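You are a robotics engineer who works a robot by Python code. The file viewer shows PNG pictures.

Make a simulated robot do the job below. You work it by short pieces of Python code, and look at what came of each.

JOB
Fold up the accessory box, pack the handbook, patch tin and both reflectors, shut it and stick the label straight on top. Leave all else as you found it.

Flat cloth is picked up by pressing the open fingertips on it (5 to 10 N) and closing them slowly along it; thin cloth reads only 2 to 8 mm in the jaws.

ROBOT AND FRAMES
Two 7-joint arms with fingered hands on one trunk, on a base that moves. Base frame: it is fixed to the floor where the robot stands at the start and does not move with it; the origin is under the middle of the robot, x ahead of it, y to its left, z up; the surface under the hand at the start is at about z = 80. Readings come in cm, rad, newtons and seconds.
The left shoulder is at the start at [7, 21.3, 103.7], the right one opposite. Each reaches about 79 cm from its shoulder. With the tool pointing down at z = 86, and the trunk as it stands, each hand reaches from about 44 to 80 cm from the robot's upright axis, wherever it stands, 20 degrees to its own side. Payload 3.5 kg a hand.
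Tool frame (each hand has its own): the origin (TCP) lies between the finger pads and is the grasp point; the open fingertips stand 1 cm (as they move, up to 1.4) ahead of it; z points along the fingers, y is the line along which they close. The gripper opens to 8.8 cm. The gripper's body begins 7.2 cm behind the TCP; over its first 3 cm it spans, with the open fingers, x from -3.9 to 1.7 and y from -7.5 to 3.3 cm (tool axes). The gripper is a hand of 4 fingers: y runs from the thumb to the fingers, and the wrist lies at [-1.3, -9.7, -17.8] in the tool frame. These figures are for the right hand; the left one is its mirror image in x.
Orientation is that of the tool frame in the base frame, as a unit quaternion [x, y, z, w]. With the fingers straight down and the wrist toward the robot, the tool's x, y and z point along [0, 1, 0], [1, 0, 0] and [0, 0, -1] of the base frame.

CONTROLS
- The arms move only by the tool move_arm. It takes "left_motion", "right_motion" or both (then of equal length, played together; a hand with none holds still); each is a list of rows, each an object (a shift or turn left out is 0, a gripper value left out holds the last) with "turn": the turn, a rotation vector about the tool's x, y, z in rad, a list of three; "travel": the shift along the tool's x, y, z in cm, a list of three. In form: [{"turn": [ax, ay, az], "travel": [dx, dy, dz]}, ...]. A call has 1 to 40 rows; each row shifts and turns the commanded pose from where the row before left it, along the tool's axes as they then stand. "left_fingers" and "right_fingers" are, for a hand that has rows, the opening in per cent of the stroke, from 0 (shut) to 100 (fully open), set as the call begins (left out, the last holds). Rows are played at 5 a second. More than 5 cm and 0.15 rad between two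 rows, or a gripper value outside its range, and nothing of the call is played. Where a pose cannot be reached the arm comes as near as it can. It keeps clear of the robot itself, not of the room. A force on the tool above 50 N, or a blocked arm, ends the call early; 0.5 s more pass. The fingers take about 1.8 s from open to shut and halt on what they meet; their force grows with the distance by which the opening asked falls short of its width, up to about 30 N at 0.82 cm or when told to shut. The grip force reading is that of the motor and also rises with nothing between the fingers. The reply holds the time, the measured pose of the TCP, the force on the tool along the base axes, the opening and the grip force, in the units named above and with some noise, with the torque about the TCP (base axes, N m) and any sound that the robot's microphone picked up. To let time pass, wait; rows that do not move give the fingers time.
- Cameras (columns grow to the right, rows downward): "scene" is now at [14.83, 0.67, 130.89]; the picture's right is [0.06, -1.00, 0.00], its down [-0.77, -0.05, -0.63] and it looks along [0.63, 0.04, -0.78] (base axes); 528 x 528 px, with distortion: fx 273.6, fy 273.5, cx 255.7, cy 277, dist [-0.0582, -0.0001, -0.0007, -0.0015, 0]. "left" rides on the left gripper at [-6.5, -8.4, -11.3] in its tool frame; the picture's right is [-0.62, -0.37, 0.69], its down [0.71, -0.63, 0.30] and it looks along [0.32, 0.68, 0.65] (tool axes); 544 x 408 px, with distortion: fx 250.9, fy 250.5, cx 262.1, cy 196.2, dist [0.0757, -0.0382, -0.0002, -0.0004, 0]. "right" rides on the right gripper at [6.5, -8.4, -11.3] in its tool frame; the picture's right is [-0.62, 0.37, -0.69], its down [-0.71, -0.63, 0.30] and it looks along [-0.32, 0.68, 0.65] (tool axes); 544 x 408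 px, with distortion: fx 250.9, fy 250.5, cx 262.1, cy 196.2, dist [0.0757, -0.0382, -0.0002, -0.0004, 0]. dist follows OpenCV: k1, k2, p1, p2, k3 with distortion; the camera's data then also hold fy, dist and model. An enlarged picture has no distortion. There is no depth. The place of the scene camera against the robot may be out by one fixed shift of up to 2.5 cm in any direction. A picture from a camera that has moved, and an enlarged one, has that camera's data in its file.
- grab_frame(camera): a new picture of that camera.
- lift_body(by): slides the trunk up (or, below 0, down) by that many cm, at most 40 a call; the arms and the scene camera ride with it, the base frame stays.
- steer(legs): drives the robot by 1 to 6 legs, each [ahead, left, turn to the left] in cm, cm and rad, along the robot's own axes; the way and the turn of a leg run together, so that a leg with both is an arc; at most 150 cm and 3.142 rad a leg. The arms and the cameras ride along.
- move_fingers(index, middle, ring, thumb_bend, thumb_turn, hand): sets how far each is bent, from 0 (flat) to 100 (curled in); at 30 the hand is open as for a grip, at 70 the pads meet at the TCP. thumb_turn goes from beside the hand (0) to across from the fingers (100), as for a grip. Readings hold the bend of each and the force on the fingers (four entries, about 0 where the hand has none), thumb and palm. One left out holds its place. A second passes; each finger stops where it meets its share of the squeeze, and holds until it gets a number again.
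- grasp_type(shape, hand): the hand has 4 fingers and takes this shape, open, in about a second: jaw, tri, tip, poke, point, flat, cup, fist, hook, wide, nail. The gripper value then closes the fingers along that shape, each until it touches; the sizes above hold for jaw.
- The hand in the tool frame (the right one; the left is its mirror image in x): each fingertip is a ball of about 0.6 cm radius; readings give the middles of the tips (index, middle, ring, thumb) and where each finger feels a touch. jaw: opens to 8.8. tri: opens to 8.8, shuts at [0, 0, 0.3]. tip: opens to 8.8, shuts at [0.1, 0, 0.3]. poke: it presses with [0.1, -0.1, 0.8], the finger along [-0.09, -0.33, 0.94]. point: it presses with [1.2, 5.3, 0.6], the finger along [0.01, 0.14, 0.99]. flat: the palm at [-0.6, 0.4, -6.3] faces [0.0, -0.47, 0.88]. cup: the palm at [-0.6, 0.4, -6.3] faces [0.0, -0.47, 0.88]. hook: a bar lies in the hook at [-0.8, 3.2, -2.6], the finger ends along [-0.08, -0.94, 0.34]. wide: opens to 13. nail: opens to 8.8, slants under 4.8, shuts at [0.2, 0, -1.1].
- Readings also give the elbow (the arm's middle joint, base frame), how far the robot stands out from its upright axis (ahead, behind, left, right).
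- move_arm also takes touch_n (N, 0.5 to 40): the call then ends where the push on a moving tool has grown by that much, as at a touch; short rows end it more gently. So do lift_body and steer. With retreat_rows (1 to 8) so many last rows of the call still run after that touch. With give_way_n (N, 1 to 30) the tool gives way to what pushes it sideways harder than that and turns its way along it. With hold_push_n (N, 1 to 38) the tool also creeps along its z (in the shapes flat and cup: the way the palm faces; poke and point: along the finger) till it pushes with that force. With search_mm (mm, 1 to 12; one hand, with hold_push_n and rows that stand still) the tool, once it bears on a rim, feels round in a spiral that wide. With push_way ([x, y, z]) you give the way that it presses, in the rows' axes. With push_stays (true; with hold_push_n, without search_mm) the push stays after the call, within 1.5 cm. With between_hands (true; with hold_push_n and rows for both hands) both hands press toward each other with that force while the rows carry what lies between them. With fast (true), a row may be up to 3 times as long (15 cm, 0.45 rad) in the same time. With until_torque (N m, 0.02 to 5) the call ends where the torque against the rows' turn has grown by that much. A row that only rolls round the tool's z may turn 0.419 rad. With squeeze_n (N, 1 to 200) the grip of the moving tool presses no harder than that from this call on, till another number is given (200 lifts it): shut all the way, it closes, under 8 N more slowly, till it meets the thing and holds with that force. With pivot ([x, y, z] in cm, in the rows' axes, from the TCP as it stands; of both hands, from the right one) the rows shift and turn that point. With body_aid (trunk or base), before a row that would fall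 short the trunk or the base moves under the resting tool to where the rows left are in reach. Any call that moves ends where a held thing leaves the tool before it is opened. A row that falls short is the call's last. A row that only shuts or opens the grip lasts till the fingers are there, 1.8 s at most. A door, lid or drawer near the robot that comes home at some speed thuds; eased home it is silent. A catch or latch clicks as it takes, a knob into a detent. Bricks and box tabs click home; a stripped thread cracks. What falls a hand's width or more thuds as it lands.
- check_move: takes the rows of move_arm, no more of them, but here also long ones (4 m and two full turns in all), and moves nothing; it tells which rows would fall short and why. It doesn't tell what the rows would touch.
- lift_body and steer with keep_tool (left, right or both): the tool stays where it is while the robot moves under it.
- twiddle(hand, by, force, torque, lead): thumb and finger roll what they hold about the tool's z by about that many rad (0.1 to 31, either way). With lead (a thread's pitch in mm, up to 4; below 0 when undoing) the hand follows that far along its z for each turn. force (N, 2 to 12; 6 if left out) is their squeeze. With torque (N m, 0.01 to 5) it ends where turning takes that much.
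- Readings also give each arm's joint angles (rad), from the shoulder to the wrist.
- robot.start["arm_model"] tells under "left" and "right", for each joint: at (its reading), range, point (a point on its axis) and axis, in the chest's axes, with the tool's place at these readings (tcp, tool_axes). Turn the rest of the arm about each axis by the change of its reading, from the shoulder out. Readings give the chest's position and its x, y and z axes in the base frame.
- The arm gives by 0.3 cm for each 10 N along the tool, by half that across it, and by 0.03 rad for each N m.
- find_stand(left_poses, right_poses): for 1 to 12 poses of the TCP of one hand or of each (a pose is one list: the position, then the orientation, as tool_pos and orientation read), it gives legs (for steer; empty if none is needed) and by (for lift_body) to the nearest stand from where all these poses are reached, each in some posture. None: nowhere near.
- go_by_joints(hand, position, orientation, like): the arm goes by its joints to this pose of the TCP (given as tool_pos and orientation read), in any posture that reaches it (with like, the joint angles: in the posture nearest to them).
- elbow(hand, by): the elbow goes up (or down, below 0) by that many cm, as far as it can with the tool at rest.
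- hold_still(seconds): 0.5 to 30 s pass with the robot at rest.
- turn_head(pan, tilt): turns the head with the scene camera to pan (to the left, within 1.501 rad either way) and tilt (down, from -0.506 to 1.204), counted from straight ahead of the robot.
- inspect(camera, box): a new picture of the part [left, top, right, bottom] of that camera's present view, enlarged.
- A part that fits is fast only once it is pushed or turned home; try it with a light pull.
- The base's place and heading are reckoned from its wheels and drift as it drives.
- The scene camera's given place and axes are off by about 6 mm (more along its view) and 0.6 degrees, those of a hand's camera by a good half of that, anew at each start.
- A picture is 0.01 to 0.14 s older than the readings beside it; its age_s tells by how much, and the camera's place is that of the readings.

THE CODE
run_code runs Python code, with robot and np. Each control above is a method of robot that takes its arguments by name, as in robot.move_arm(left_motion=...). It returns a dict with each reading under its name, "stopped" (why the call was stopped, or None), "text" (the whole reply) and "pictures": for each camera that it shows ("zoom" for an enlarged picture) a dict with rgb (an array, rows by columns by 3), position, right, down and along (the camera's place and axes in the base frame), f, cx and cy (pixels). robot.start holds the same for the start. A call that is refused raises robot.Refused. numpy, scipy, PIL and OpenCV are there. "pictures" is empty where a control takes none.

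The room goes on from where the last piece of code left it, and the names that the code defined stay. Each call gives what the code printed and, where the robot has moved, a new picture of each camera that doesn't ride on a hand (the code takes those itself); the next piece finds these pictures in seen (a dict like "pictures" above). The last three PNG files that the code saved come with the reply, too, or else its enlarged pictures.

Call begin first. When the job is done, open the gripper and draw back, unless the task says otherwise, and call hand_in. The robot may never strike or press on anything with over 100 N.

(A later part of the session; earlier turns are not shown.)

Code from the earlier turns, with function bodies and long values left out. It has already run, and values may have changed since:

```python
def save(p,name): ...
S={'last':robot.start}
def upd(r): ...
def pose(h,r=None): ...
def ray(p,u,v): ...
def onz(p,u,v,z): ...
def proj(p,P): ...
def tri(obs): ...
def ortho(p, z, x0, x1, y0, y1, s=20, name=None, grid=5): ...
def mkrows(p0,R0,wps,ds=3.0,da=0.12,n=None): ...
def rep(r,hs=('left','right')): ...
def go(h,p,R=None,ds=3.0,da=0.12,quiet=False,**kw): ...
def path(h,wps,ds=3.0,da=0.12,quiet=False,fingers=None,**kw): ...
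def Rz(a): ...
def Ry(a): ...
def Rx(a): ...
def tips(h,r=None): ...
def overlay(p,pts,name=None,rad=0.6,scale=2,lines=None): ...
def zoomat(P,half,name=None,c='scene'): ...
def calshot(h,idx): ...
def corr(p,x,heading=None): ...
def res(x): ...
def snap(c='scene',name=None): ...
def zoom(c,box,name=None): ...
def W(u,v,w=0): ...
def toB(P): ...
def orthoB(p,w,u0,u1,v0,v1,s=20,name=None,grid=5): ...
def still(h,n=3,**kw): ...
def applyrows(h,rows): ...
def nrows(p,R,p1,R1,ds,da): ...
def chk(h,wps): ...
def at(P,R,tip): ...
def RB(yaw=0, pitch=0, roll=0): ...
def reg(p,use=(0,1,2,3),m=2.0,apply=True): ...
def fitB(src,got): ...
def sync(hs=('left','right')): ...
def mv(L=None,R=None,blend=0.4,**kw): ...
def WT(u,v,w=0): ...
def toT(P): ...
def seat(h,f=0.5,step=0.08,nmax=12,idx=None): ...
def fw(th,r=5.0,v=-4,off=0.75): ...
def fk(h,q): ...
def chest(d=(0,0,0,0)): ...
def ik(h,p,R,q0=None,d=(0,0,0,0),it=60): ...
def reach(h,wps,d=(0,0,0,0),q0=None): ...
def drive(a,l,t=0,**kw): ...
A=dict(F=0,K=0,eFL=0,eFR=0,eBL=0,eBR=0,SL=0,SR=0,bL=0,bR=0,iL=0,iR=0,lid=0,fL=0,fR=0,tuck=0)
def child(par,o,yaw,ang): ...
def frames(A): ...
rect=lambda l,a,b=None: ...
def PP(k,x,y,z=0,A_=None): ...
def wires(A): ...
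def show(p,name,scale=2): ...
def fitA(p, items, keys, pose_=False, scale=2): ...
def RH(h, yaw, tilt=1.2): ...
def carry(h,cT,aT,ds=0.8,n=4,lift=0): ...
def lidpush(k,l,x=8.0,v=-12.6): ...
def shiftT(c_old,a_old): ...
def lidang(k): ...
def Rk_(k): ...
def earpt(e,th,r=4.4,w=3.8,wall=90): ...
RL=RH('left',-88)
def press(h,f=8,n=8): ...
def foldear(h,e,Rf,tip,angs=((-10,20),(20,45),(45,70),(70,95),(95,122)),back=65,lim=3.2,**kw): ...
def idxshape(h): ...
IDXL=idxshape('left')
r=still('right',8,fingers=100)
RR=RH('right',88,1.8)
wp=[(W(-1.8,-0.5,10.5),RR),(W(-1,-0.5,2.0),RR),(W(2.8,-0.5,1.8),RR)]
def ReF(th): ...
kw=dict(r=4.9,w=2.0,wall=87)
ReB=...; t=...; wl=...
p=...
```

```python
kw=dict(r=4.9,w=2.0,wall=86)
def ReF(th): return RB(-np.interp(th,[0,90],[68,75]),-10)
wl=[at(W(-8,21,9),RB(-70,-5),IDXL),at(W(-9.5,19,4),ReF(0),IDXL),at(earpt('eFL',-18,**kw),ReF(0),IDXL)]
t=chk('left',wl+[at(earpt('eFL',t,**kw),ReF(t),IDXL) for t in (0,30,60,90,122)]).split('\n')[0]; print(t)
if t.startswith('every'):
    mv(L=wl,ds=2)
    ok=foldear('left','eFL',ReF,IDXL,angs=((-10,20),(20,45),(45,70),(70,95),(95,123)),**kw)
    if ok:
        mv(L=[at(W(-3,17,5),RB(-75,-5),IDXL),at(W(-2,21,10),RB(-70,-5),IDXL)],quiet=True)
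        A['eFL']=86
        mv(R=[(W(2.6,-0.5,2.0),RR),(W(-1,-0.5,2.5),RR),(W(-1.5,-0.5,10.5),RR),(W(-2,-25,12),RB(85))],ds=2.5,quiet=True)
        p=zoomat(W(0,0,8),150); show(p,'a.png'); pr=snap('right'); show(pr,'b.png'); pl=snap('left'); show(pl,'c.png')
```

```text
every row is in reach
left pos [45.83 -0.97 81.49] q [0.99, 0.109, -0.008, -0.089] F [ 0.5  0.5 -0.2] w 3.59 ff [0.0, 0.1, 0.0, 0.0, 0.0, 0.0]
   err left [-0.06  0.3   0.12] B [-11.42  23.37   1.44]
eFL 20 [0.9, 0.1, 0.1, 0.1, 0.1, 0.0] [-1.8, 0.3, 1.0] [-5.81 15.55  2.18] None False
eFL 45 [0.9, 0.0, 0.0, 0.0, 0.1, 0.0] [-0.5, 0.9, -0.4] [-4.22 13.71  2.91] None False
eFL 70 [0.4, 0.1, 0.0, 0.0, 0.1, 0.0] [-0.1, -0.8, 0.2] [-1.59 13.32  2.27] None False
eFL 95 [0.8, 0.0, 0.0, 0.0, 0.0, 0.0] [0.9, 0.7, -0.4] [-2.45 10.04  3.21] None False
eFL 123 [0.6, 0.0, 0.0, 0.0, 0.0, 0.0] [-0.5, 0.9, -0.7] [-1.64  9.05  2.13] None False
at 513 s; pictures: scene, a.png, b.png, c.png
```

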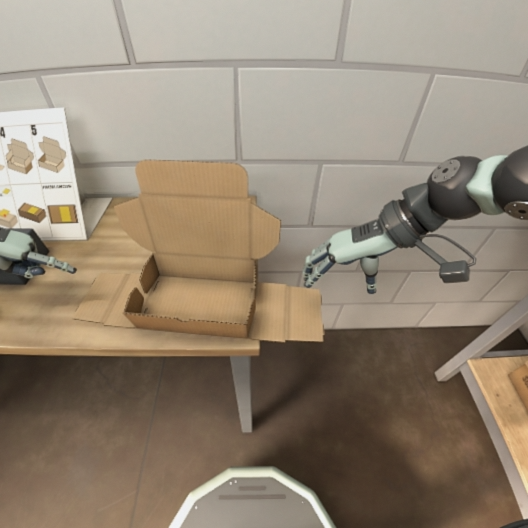

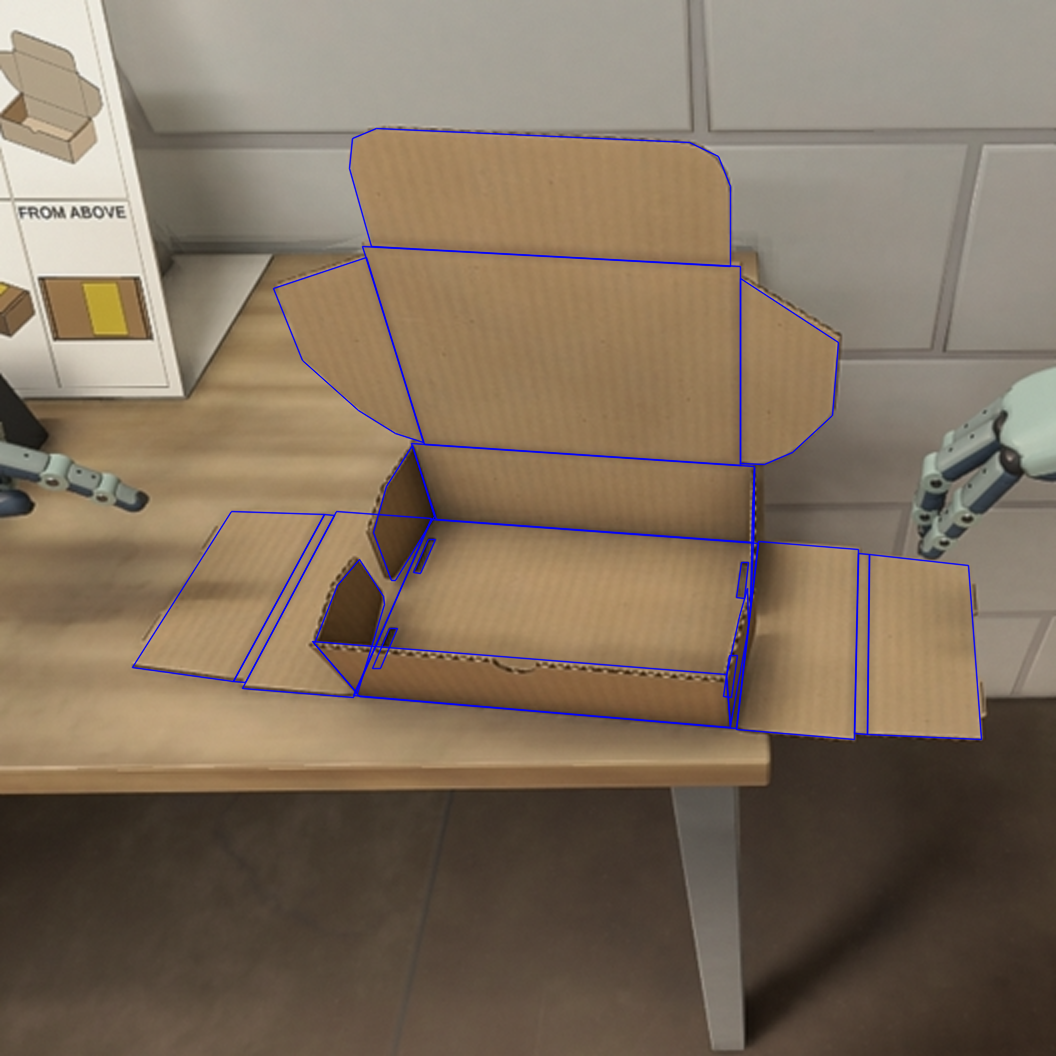

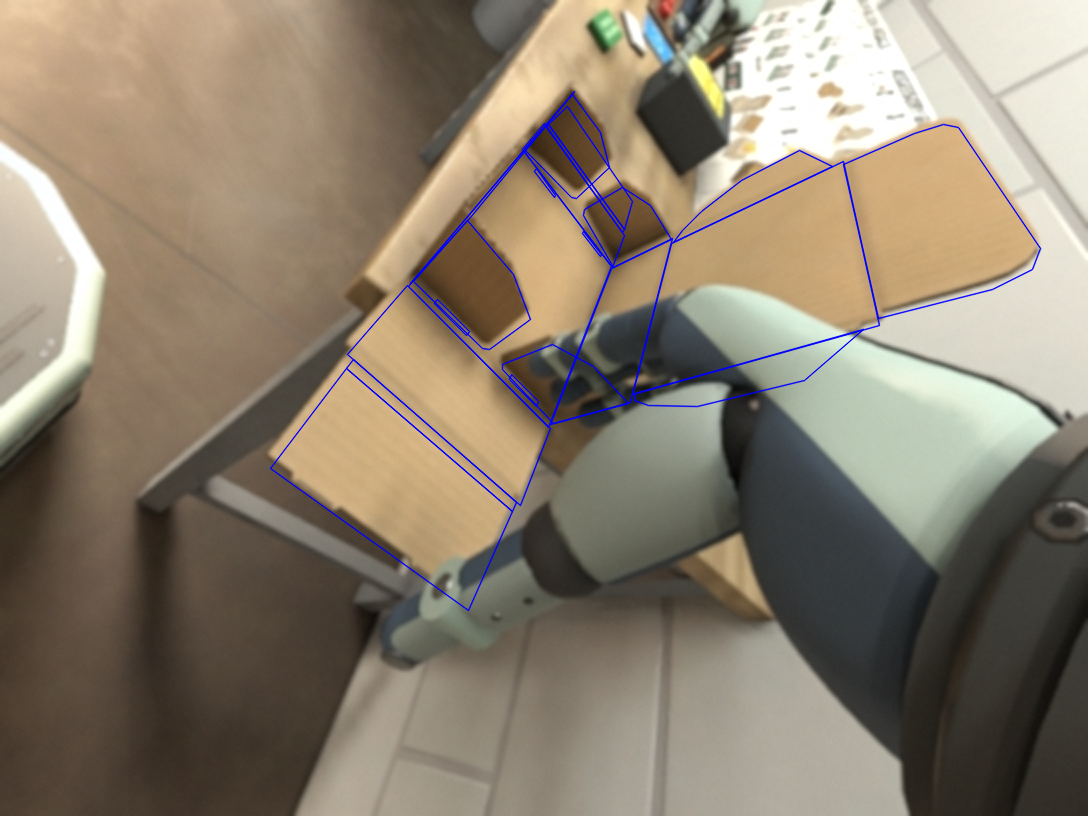

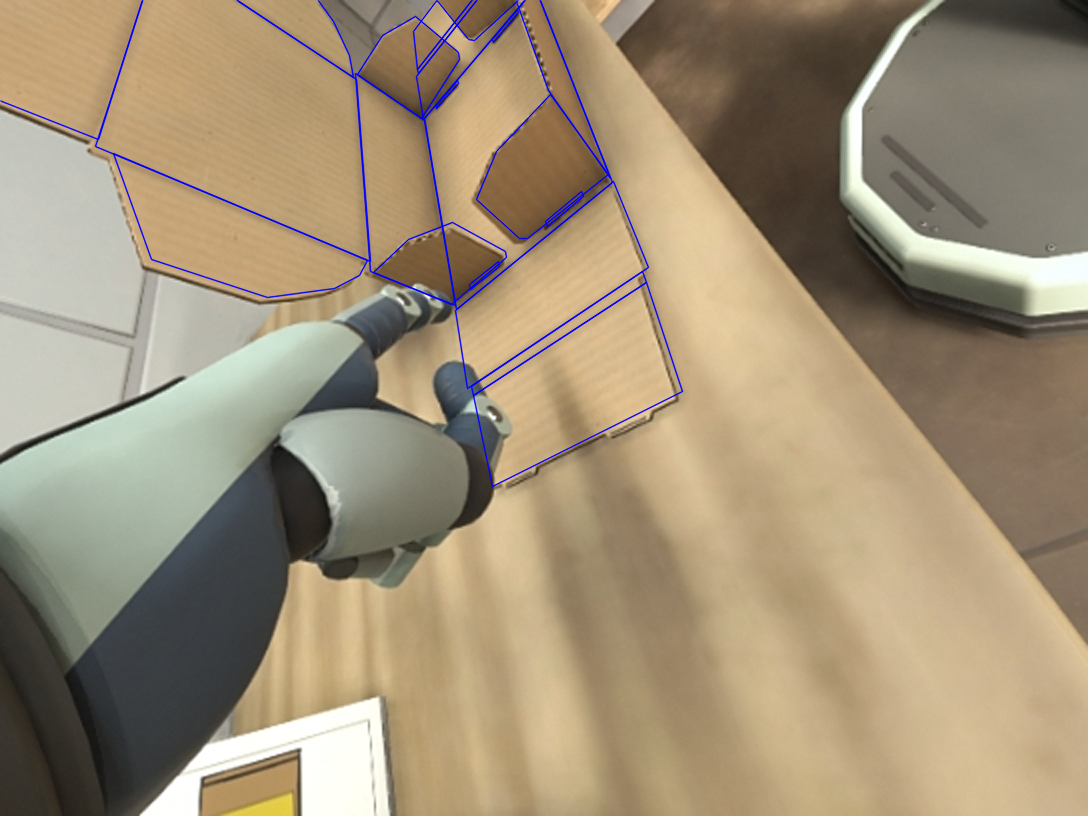

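```python
A['F']=83.5; A['K']=84; A['eBL']=84
mv(L=[(W(-1.5,22,11),RB(-80))],quiet=True)
upd(robot.grasp_type(shape='jaw',hand='left')); r=still('left',8,fingers=100)
RL=RH('left',-88,1.8)
mv(L=[(W(-1.5,3.6,10.5),RL)],ds=2.5,quiet=True); still('left',2)
mv(L=[(W(-0.5,3.6,2.0),RL)],ds=1.5,quiet=True); mv(L=[(W(2.8,3.6,1.8),RL)],ds=0.7)
press('left',14,8)
IDX=idxshape('right')
Rf=RB(65,10)
mv(R=[at(W(2,-15,15),Rf,IDX),at(W(4.5,-14.3,15),Rf,IDX)],quiet=True)
r=mv(R=[at(W(8.3,-14.5,15),Rf,IDX)],ds=0.5); S['pk']=zoomat(W(4,-8,10),110); show(S['pk'],'a.png')
mv(R=[at(W(4,-15,15),Rf,IDX),at(W(0,-26,10),RB(85,15),IDX)],quiet=True)
p=zoomat(W(4,-8,10),110); A['fR']=14; show(p,'b.png')
```

```text
left pos [ 56.67 -22.87  81.79] q [0.998, -0.066, -0.001, 0.015] F [ 0.2  0.7 -0.1] w 8.31 ff [0.0, 0.1, 0.1, 0.1, 0.0, 0.0]
   err left [ 0.03 -0.08 -0.06] B [2.84 3.52 1.74]
left pos [ 56.81 -22.94  81.04] q [0.998, -0.068, 0.003, 0.017] F [-1.1  3.6 15.4] w 8.16 ff [0.1, 7.5, 0.0, 0.0, 7.4, 0.0]
[[0.92, 7.54, -1.43], [-0.75, -1.68, -3.19], [-1.96, -1.96, -3.21], [0.58, 1.85, -0.88]] [7.0, 90.0, 89.0, 100.0, 96.0]
right pos [ 55.8  -48.07  92.36] q [0.295, 0.951, 0.082, 0.027] F [-0.1 -0.5  0. ] w 4.03 ff [0.1, 0.0, 0.0, 0.0, 0.1, 0.0]
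   err right [-0.03 -0.09  0.03] B [  6.09 -21.48  12.31]
at 539 s; pictures: scene, a.png, b.png
```

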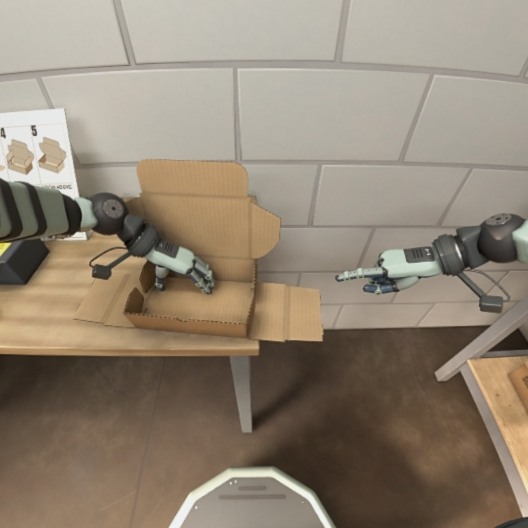

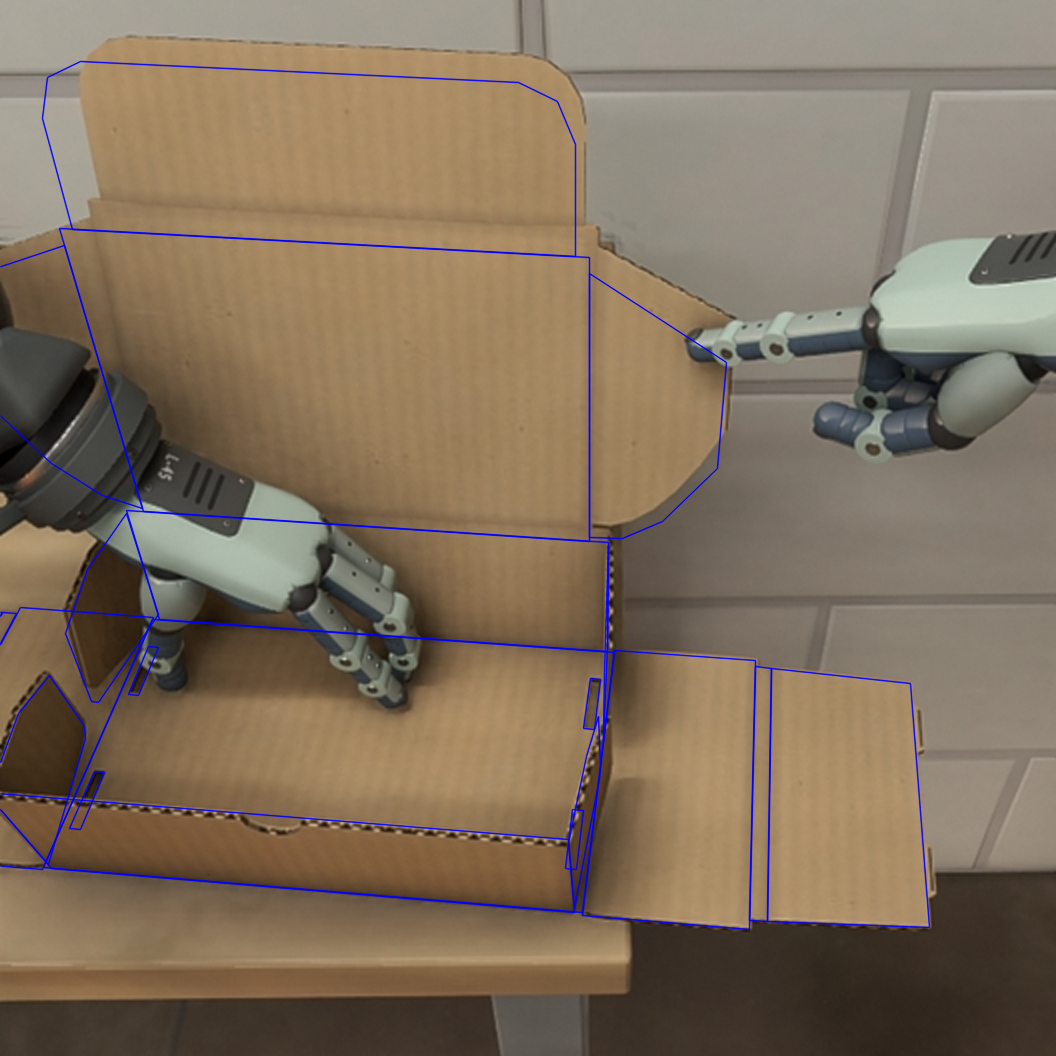

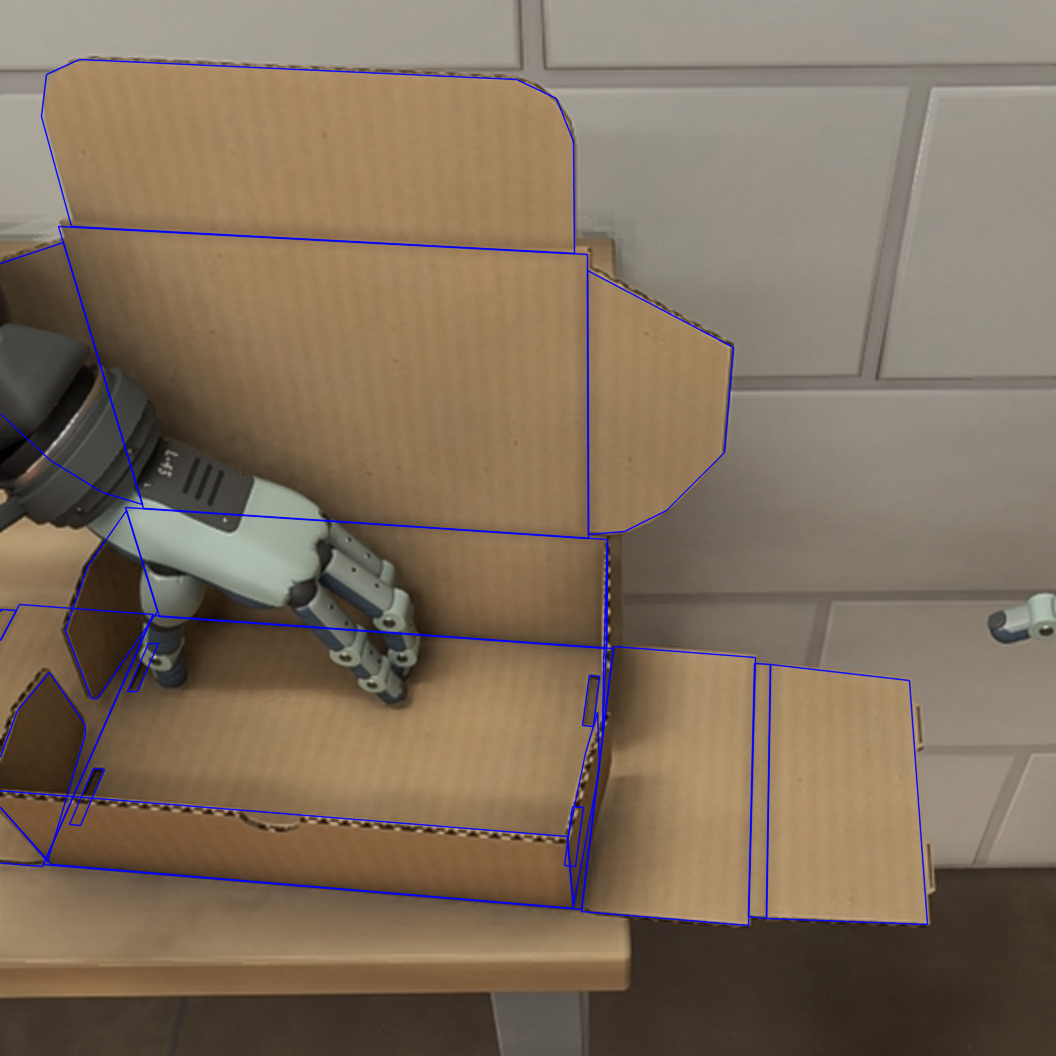

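```python
r=upd(robot.move_fingers(index=0,middle=100,ring=100,hand='right')); print(r['right_fingertips']); IDX=np.array(r['right_fingertips'][0])
def sidept(s,S_,bend,d=3.0,u=-1.0,off=0.75):
    A_=dict(A); A_['S'+s]=S_; A_['b'+s]=bend/2; A_['i'+s]=bend/2
    return PP('i'+s,d,u if s=='R' else -u,-off,A_)
def Rs(S_): return RB(88,np.interp(S_,[0,60,90],[24,20,12]))
wp=[at(W(-1,-27.5,3),Rs(0),IDX),at(W(-1,-27,-1.6),Rs(0),IDX),at(W(-1,-21.2,-1.6),Rs(0),IDX)]
bendf=lambda s: min(14,s*0.5)
t=chk('right',wp+[at(sidept('R',s,bendf(s)),Rs(s),IDX) for s in (0,30,60,90)]).split('\n')[0]; print(t)
mv(R=wp,ds=2)
for a,b in ((0,25),(25,50),(50,72)):
    r=mv(R=[at(sidept('R',s,bendf(s)),Rs(s),IDX) for s in np.linspace(a,b,4)[1:]],ds=0.9,da=0.06,quiet=True,blend=0.2)
    print(b,r['right_finger forces'],r['right_contact_force'],r['left_finger forces'],toB(tips('right')[0]),r['stopped'],'reach' in r['text'])
    if r['stopped'] or max(r['right_finger forces'])>5: break
A['SR']=b; A['bR']=A['iR']=7
p=zoomat(W(0,-9,6),100); show(p,'a.png'); pr=snap('right'); show(pr,'b.png')
```

```text
[[1.03, 8.13, -2.16], [-0.74, -0.66, -4.83], [-2.13, -0.71, -5.23], [0.93, 2.7, -2.08]]
every row is in reach
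right pos [ 48.44 -53.28  73.14] q [0.094, 0.974, 0.207, 0.022] F [0.8 0.9 0.4] w 3.82 ff [0.0, 0.0, 0.0, 0.0, 0.0, 0.0]
   err right [-0.13 -0.02 -0.03] B [ -0.33 -27.82  -6.91]
25 [1.3, 0.0, 0.0, 0.1, 0.0, 0.0] [0.0, -0.8, -1.4] [0.1, 6.2, 0.0, 0.0, 7.6, 0.0] [ -1.11 -20.28   4.17] None False
50 [0.9, 0.0, 0.0, 0.0, 0.0, 0.0] [0.2, -0.3, 0.3] [0.0, 5.6, 0.1, 0.1, 8.4, 0.0] [ -0.84 -17.42   8.02] None False
72 [1.0, 0.0, 0.1, 0.1, 0.0, 0.0] [-0.2, -1.7, -1.5] [0.0, 6.7, 0.0, 0.0, 7.1, 0.0] [ -1.27 -14.04   9.9 ] None False
at 553 s; pictures: scene, a.png, b.png
```

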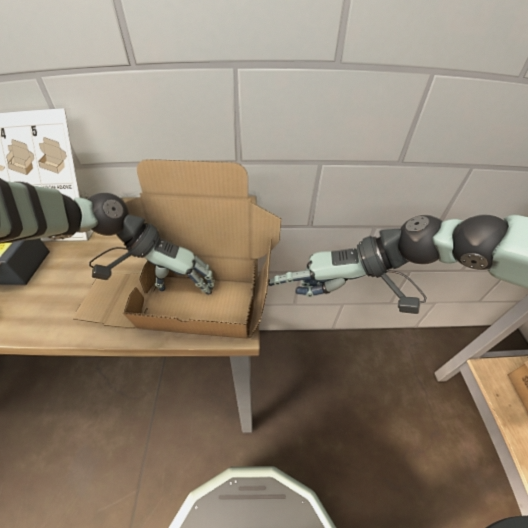

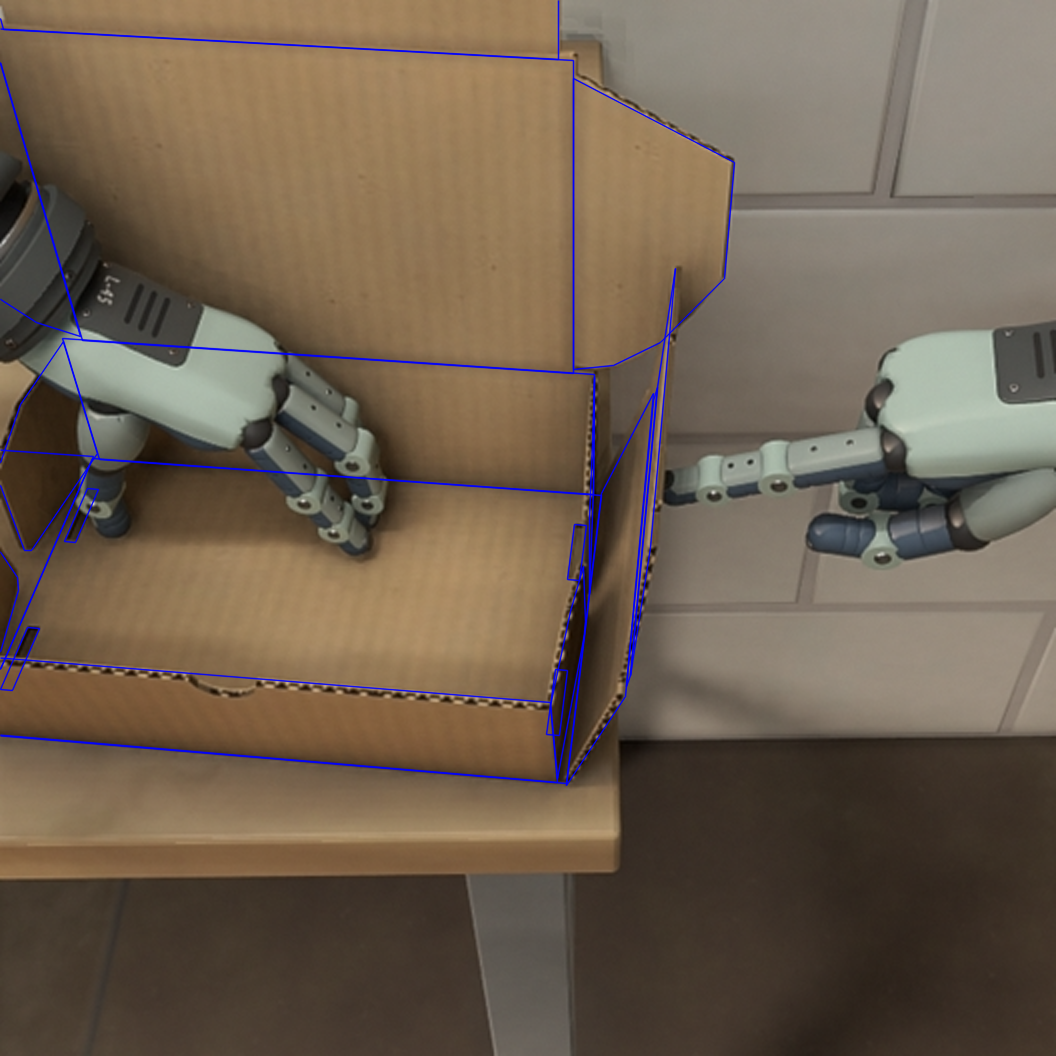

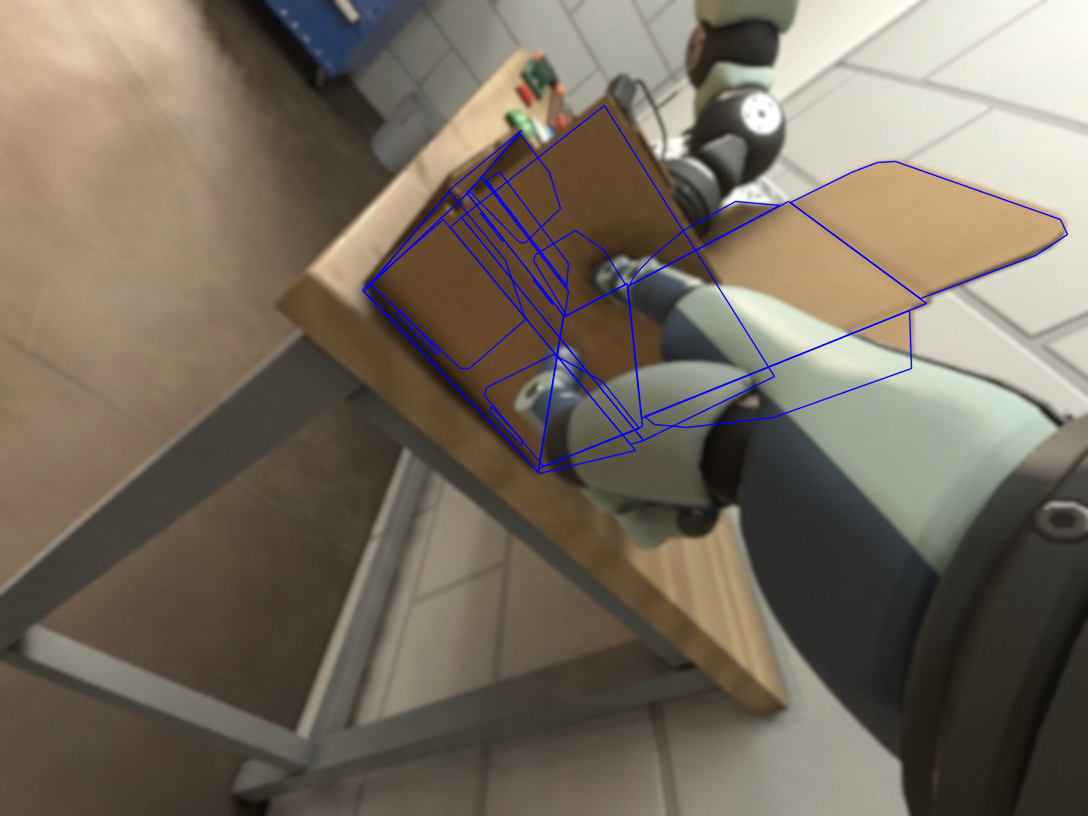

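```python
def Rb(b): return RB(88,np.interp(b,[14,50,100],[12,3,-12]))
steps=[[at(sidept('R',s,14,3.2),Rs(s),IDX) for s in (78,84,90)]]+[[at(sidept('R',90,b_,3.8),Rb(b_),IDX) for b_ in np.linspace(a,b,4)[1:]] for a,b in ((14,40),(40,65),(65,95))]
for w in steps:
    r=mv(R=w,ds=0.7,da=0.06,quiet=True,blend=0.2)
    print(r['right_finger forces'],r['right_contact_force'],r['left_finger forces'],toB(tips('right')[0]),r['stopped'],'reach' in r['text'])
    if r['stopped'] or max(r['right_finger forces'])>6: break
A['SR']=90; A['bR']=A['iR']=47
p=zoomat(W(0,-7,5),80); show(p,'a.png'); pr=snap('right'); show(pr,'b.png')
```

```text
[1.2, 0.0, 0.1, 0.0, 0.1, 0.0] [-0.4, -1.9, -0.2] [0.0, 6.6, 0.0, 0.1, 7.1, 0.0] [ -1.27 -10.88  10.26] None False
[2.1, 0.0, 0.0, 0.0, 0.0, 0.1] [-0.7, -1.8, 2.1] [0.1, 6.7, 0.0, 0.0, 7.0, 0.0] [-1.01 -8.59 10.91] None False
[2.0, 0.0, 0.0, 0.0, 0.0, 0.0] [-0.5, -1.6, 2.1] [0.1, 6.7, 0.1, 0.0, 7.3, 0.0] [-0.96 -7.26  9.86] None False
[2.6, 0.0, 0.1, 0.0, 0.0, 0.0] [0.5, 0.8, 1.8] [0.0, 4.6, 0.0, 0.1, 9.0, 0.0] [-0.84 -6.39  8.01] None False
at 561 s; pictures: scene, a.png, b.png
```

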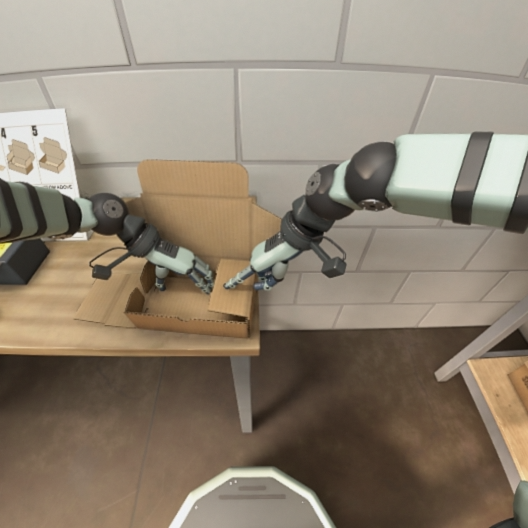

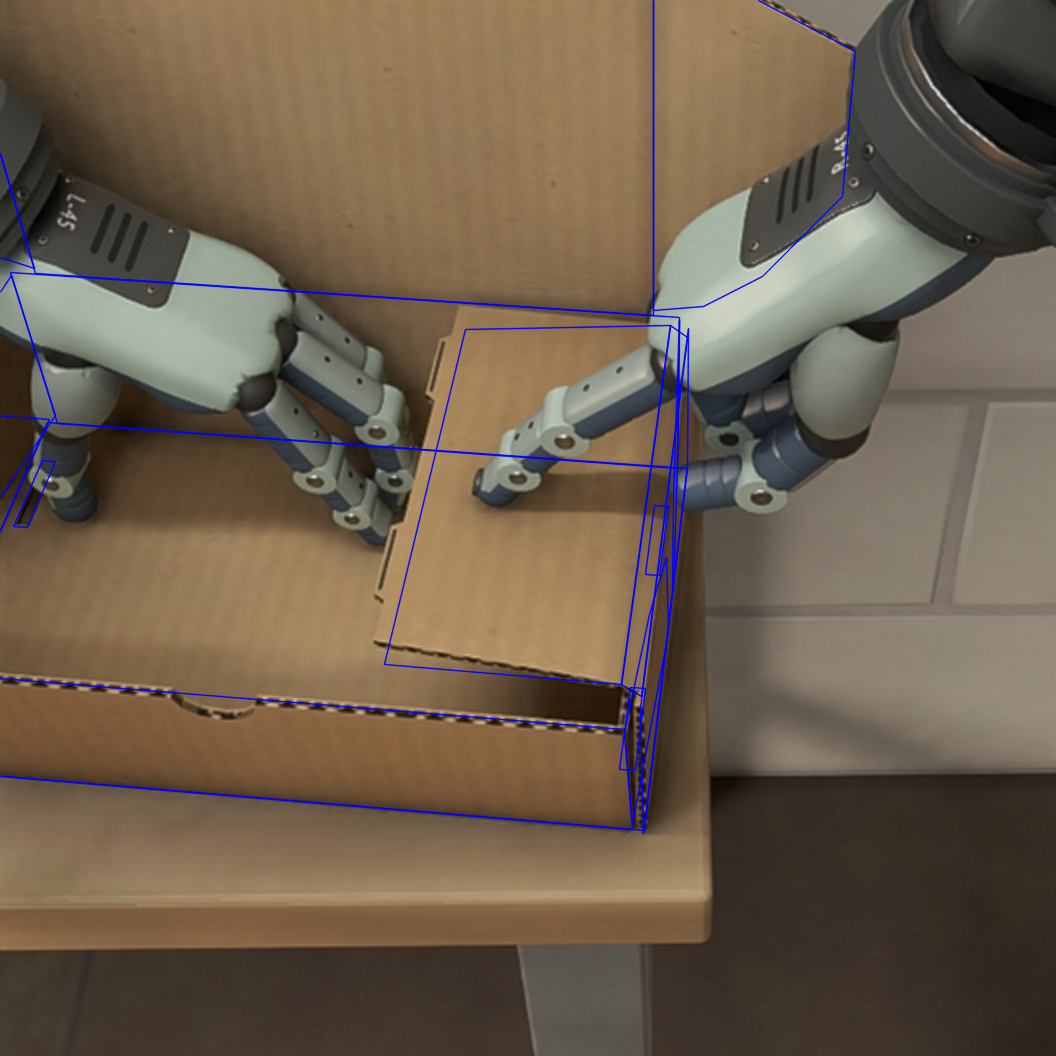

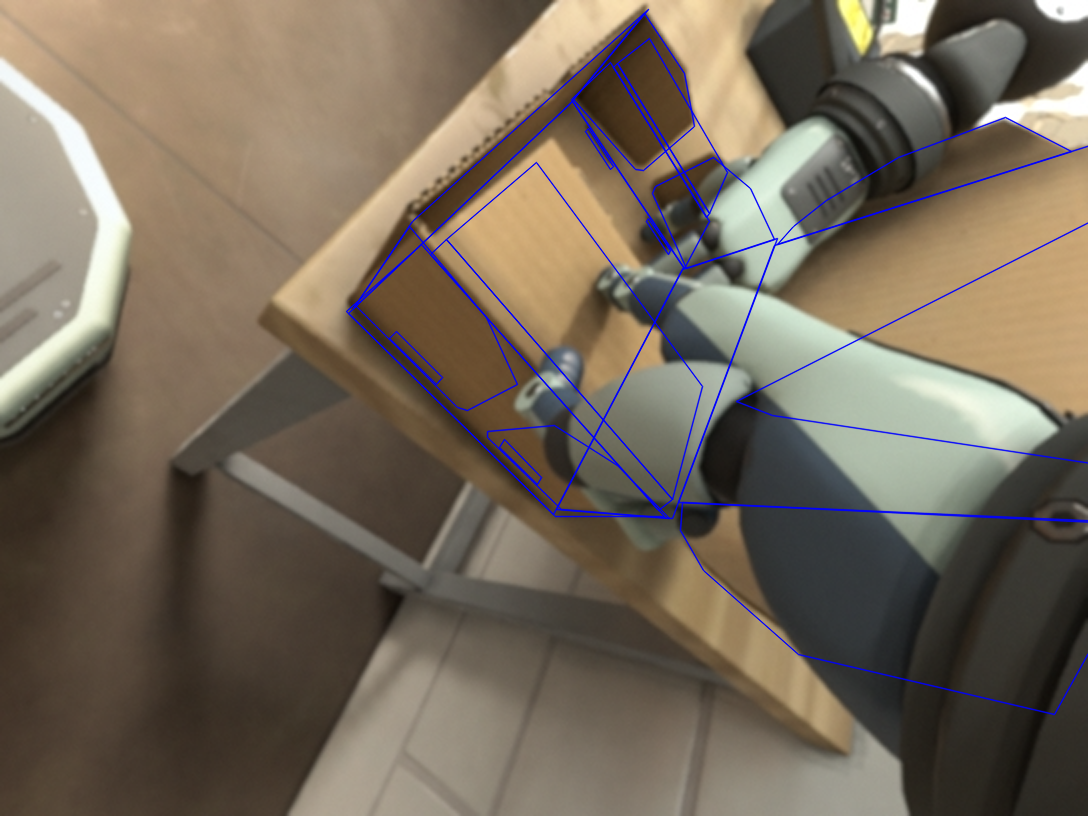

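```python
w=[at(sidept('R',s,b_,3.8),Rb(b_),IDX) for s,b_ in ((88,80),(82,65),(74,55),(66,45),(55,35),(45,25))]
r=mv(R=w,ds=0.9,da=0.08,quiet=True); print(r['right_finger forces'])
mv(R=[(W(-1.5,-27,14),RB(88))],quiet=True)
upd(robot.grasp_type(shape='jaw',hand='right')); r=still('right',8,fingers=100)
A['SR']=58; A['bR']=A['iR']=15
p=zoomat(W(0,-9,5),90); show(p,'a.png'); pr=snap('right'); show(pr,'b.png')
JAW={}
for f in (100,80,60,45,30,15,0):
    r=still('right',6,fingers=f,squeeze_n=200); JAW[f]=np.array(r['right_fingertips']); print(f,r['right_width'],r['right_fingertips'])
r=still('right',8,fingers=80)
```

```text
[0.0, 0.0, 0.0, 0.1, 0.0, 0.0]
100 8.32 [[0.51, 4.94, 0.23], [-0.85, 5.01, 0.47], [-2.31, 4.96, 0.04], [0.02, -4.99, 0.09]]
80 7.14 [[0.49, 4.11, 0.35], [-0.93, 4.19, 0.31], [-2.31, 4.19, 0.01], [-0.03, -4.21, 0.24]]
60 5.46 [[0.52, 3.12, 0.35], [-0.98, 3.26, 0.32], [-2.25, 3.34, -0.03], [-0.07, -3.5, 0.33]]
45 3.88 [[0.49, 2.61, 0.29], [-0.9, 2.53, 0.34], [-2.29, 2.74, 0.03], [-0.03, -2.57, 0.3]]
30 2.75 [[0.54, 1.86, 0.36], [-1.01, 1.93, 0.32], [-2.35, 1.85, -0.02], [0.03, -1.96, 0.24]]
15 1.34 [[0.52, 1.17, 0.34], [-0.84, 1.3, 0.33], [-2.24, 1.27, 0.03], [-0.03, -1.35, 0.31]]
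0 0.0 [[0.57, -0.29, -0.02], [-0.86, -0.46, -0.13], [-2.31, 0.23, -0.01], [-0.17, 1.54, -0.5]]
at 588 s; pictures: scene, a.png, b.png
```

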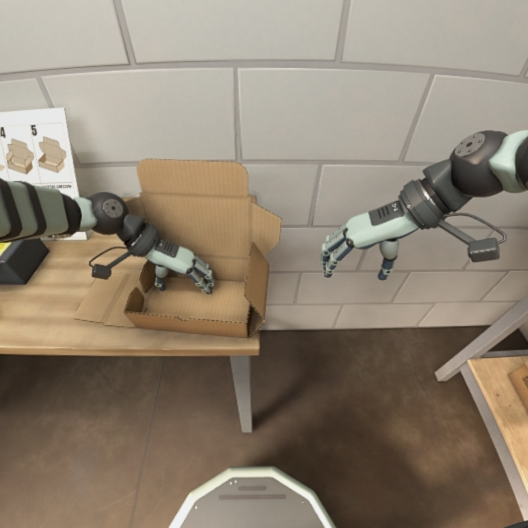

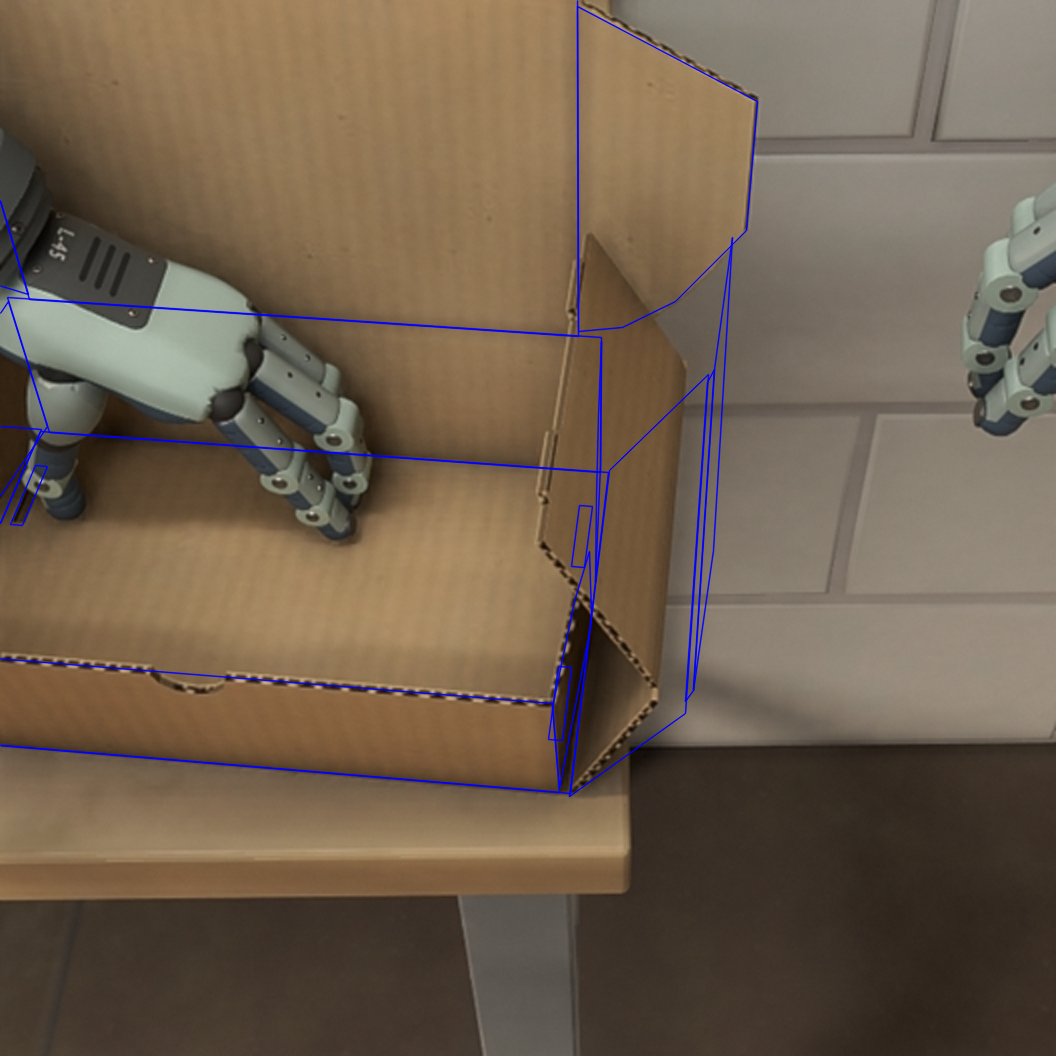

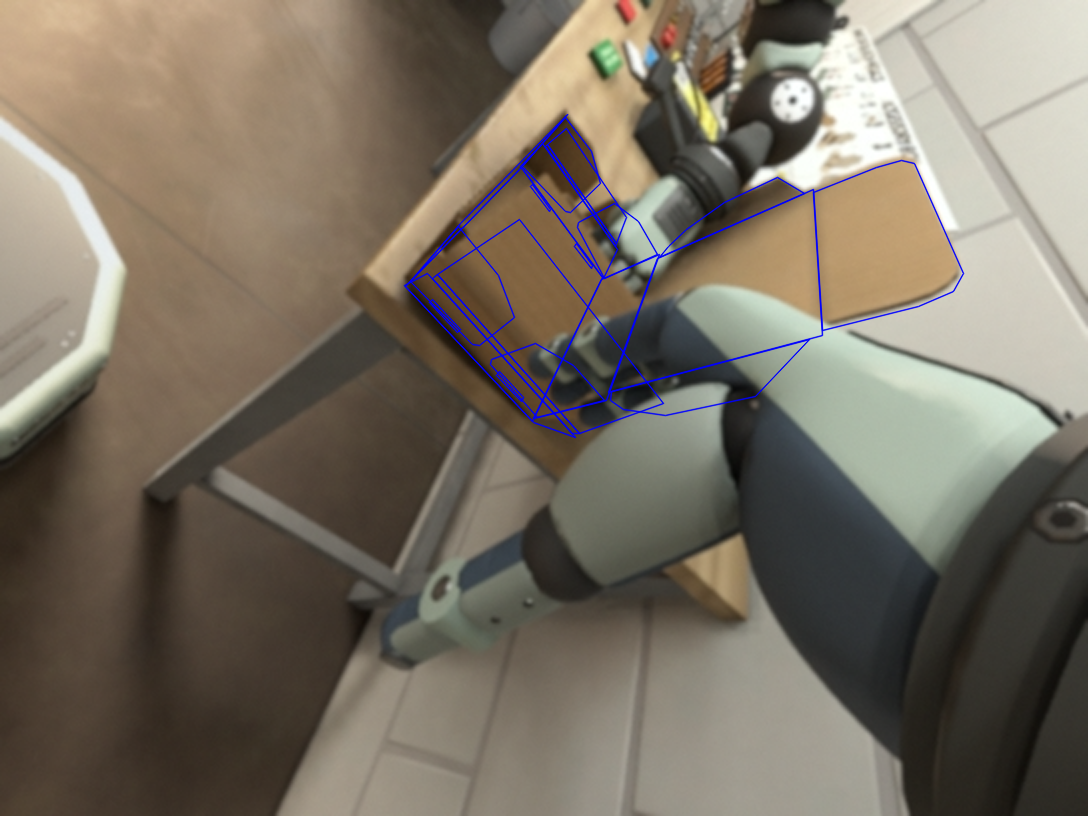

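```python
fitA(p,[('SR',6.5,-6.8,655,703),('iR',6.25,-6.1,541,543),('iR',6.25,6.1,590,234),('iR',0,6.42,685,366)],['SR','bR'])
def rollpose(s,vf,wf,vt,pitch,u=-1.2):
    sg=1 if s=='L' else -1          # v values are magnitudes
    L=(vt-vf)/np.cos(np.radians(pitch)); f=float(np.clip((L/2-0.62)/4.4*100,0,100))
    R=RB(-90*sg,pitch)
    return at(W(u,sg*vf,wf),R,[0,L/2,0.33]),f
def inner(al,d=3.9):
    a=np.radians(al); return 10.18-d*np.cos(a)+0.75*np.sin(a), 6.65+d*np.sin(a)+0.75*np.cos(a)
def rstep(s,vf,wf,vt,pitch,ds=0.6,**kw):
    h='left' if s=='L' else 'right'
    w,f=rollpose(s,vf,wf,vt,pitch)
    r=mv(**{s:[w],s.lower()+'f':f},ds=ds,da=0.06,quiet=True,blend=0,**kw)
    print(round(f),r[h+'_finger forces'],r[h+'_contact_force'],toB(tips(h)[1]),toB(tips(h)[3]),r['stopped'] or '','REACH' if 'reach' in r['text'] else '',[l for l in r['text'].split('\n') if 'sound' in l or 'click' in l])
    return r
seq=[(14.5,12.5,21.5,18),(12.6,11.0,19.6,18),(9.5,10.8,16.5,18),(*inner(35),14.3,18),(*inner(15),13.0,18),(*inner(-5),12.0,18),(*inner(-25),11.7,15)]
print(chk('right',[rollpose('R',*q)[0] for q in seq]+[rollpose('R',*inner(-90),11.6,0)[0]]).split('\n')[0])
rstep('R',*seq[0],ds=2,squeeze_n=14); still('right',2)
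for q in seq[1:]:
    r=rstep('R',*q)
    if r['stopped'] or max(r['right_finger forces'])>10: break
A['SR']=90; A['bR']=A['iR']=57
p=zoomat(W(0,-7,5),80); show(p,'a.png'); pr=snap('right'); show(pr,'b.png')
```

```text
{'SR': 66.0, 'bR': 38.2} {'c': array([ 53.29, -25.88,  80.05]), 'a': np.float64(-9.370595199934598)} res 0.26
every row is in reach
70 [0.1, 0.1, 0.0, 0.0, 0.0, 0.0] [0.1, 0.6, -0.1] [ -0.04 -14.53  12.52] [ -0.89 -21.53  10.34]   []
70 [0.1, 0.0, 0.1, 0.1, 0.1, 0.0] [-0.5, -1.2, -0.1] [ -0.15 -12.5   10.89] [ -1.02 -19.5    8.69]   []
70 [0.4, 0.1, 0.1, 0.1, 0.0, 0.0] [0.5, -0.2, -0.7] [-0.19 -9.51 10.74] [ -1.06 -16.5    8.54]   []
68 [0.0, 0.9, 0.0, 0.0, 0.0, 0.1] [-0.5, -0.7, 1.0] [-0.13 -7.38  9.44] [ -1.04 -14.1    7.16]   []
62 [0.1, 1.5, 0.0, 0.1, 0.0, 0.0] [0.3, -0.8, 1.6] [-0.25 -6.62  8.43] [ -1.14 -13.05   6.35]   []
55 [0.0, 1.8, 0.0, 0.0, 0.0, 0.1] [0.3, 0.1, 2.7] [-0.15 -6.36  7.13] [ -1.1  -12.23   5.23]   []
49 [0.2, 1.9, 0.0, 0.0, 0.0, 0.1] [0.3, -0.1, 1.8] [-0.34 -6.31  5.7 ] [ -1.18 -11.66   4.44]   []
at 601 s; pictures: scene, a.png, b.png
```

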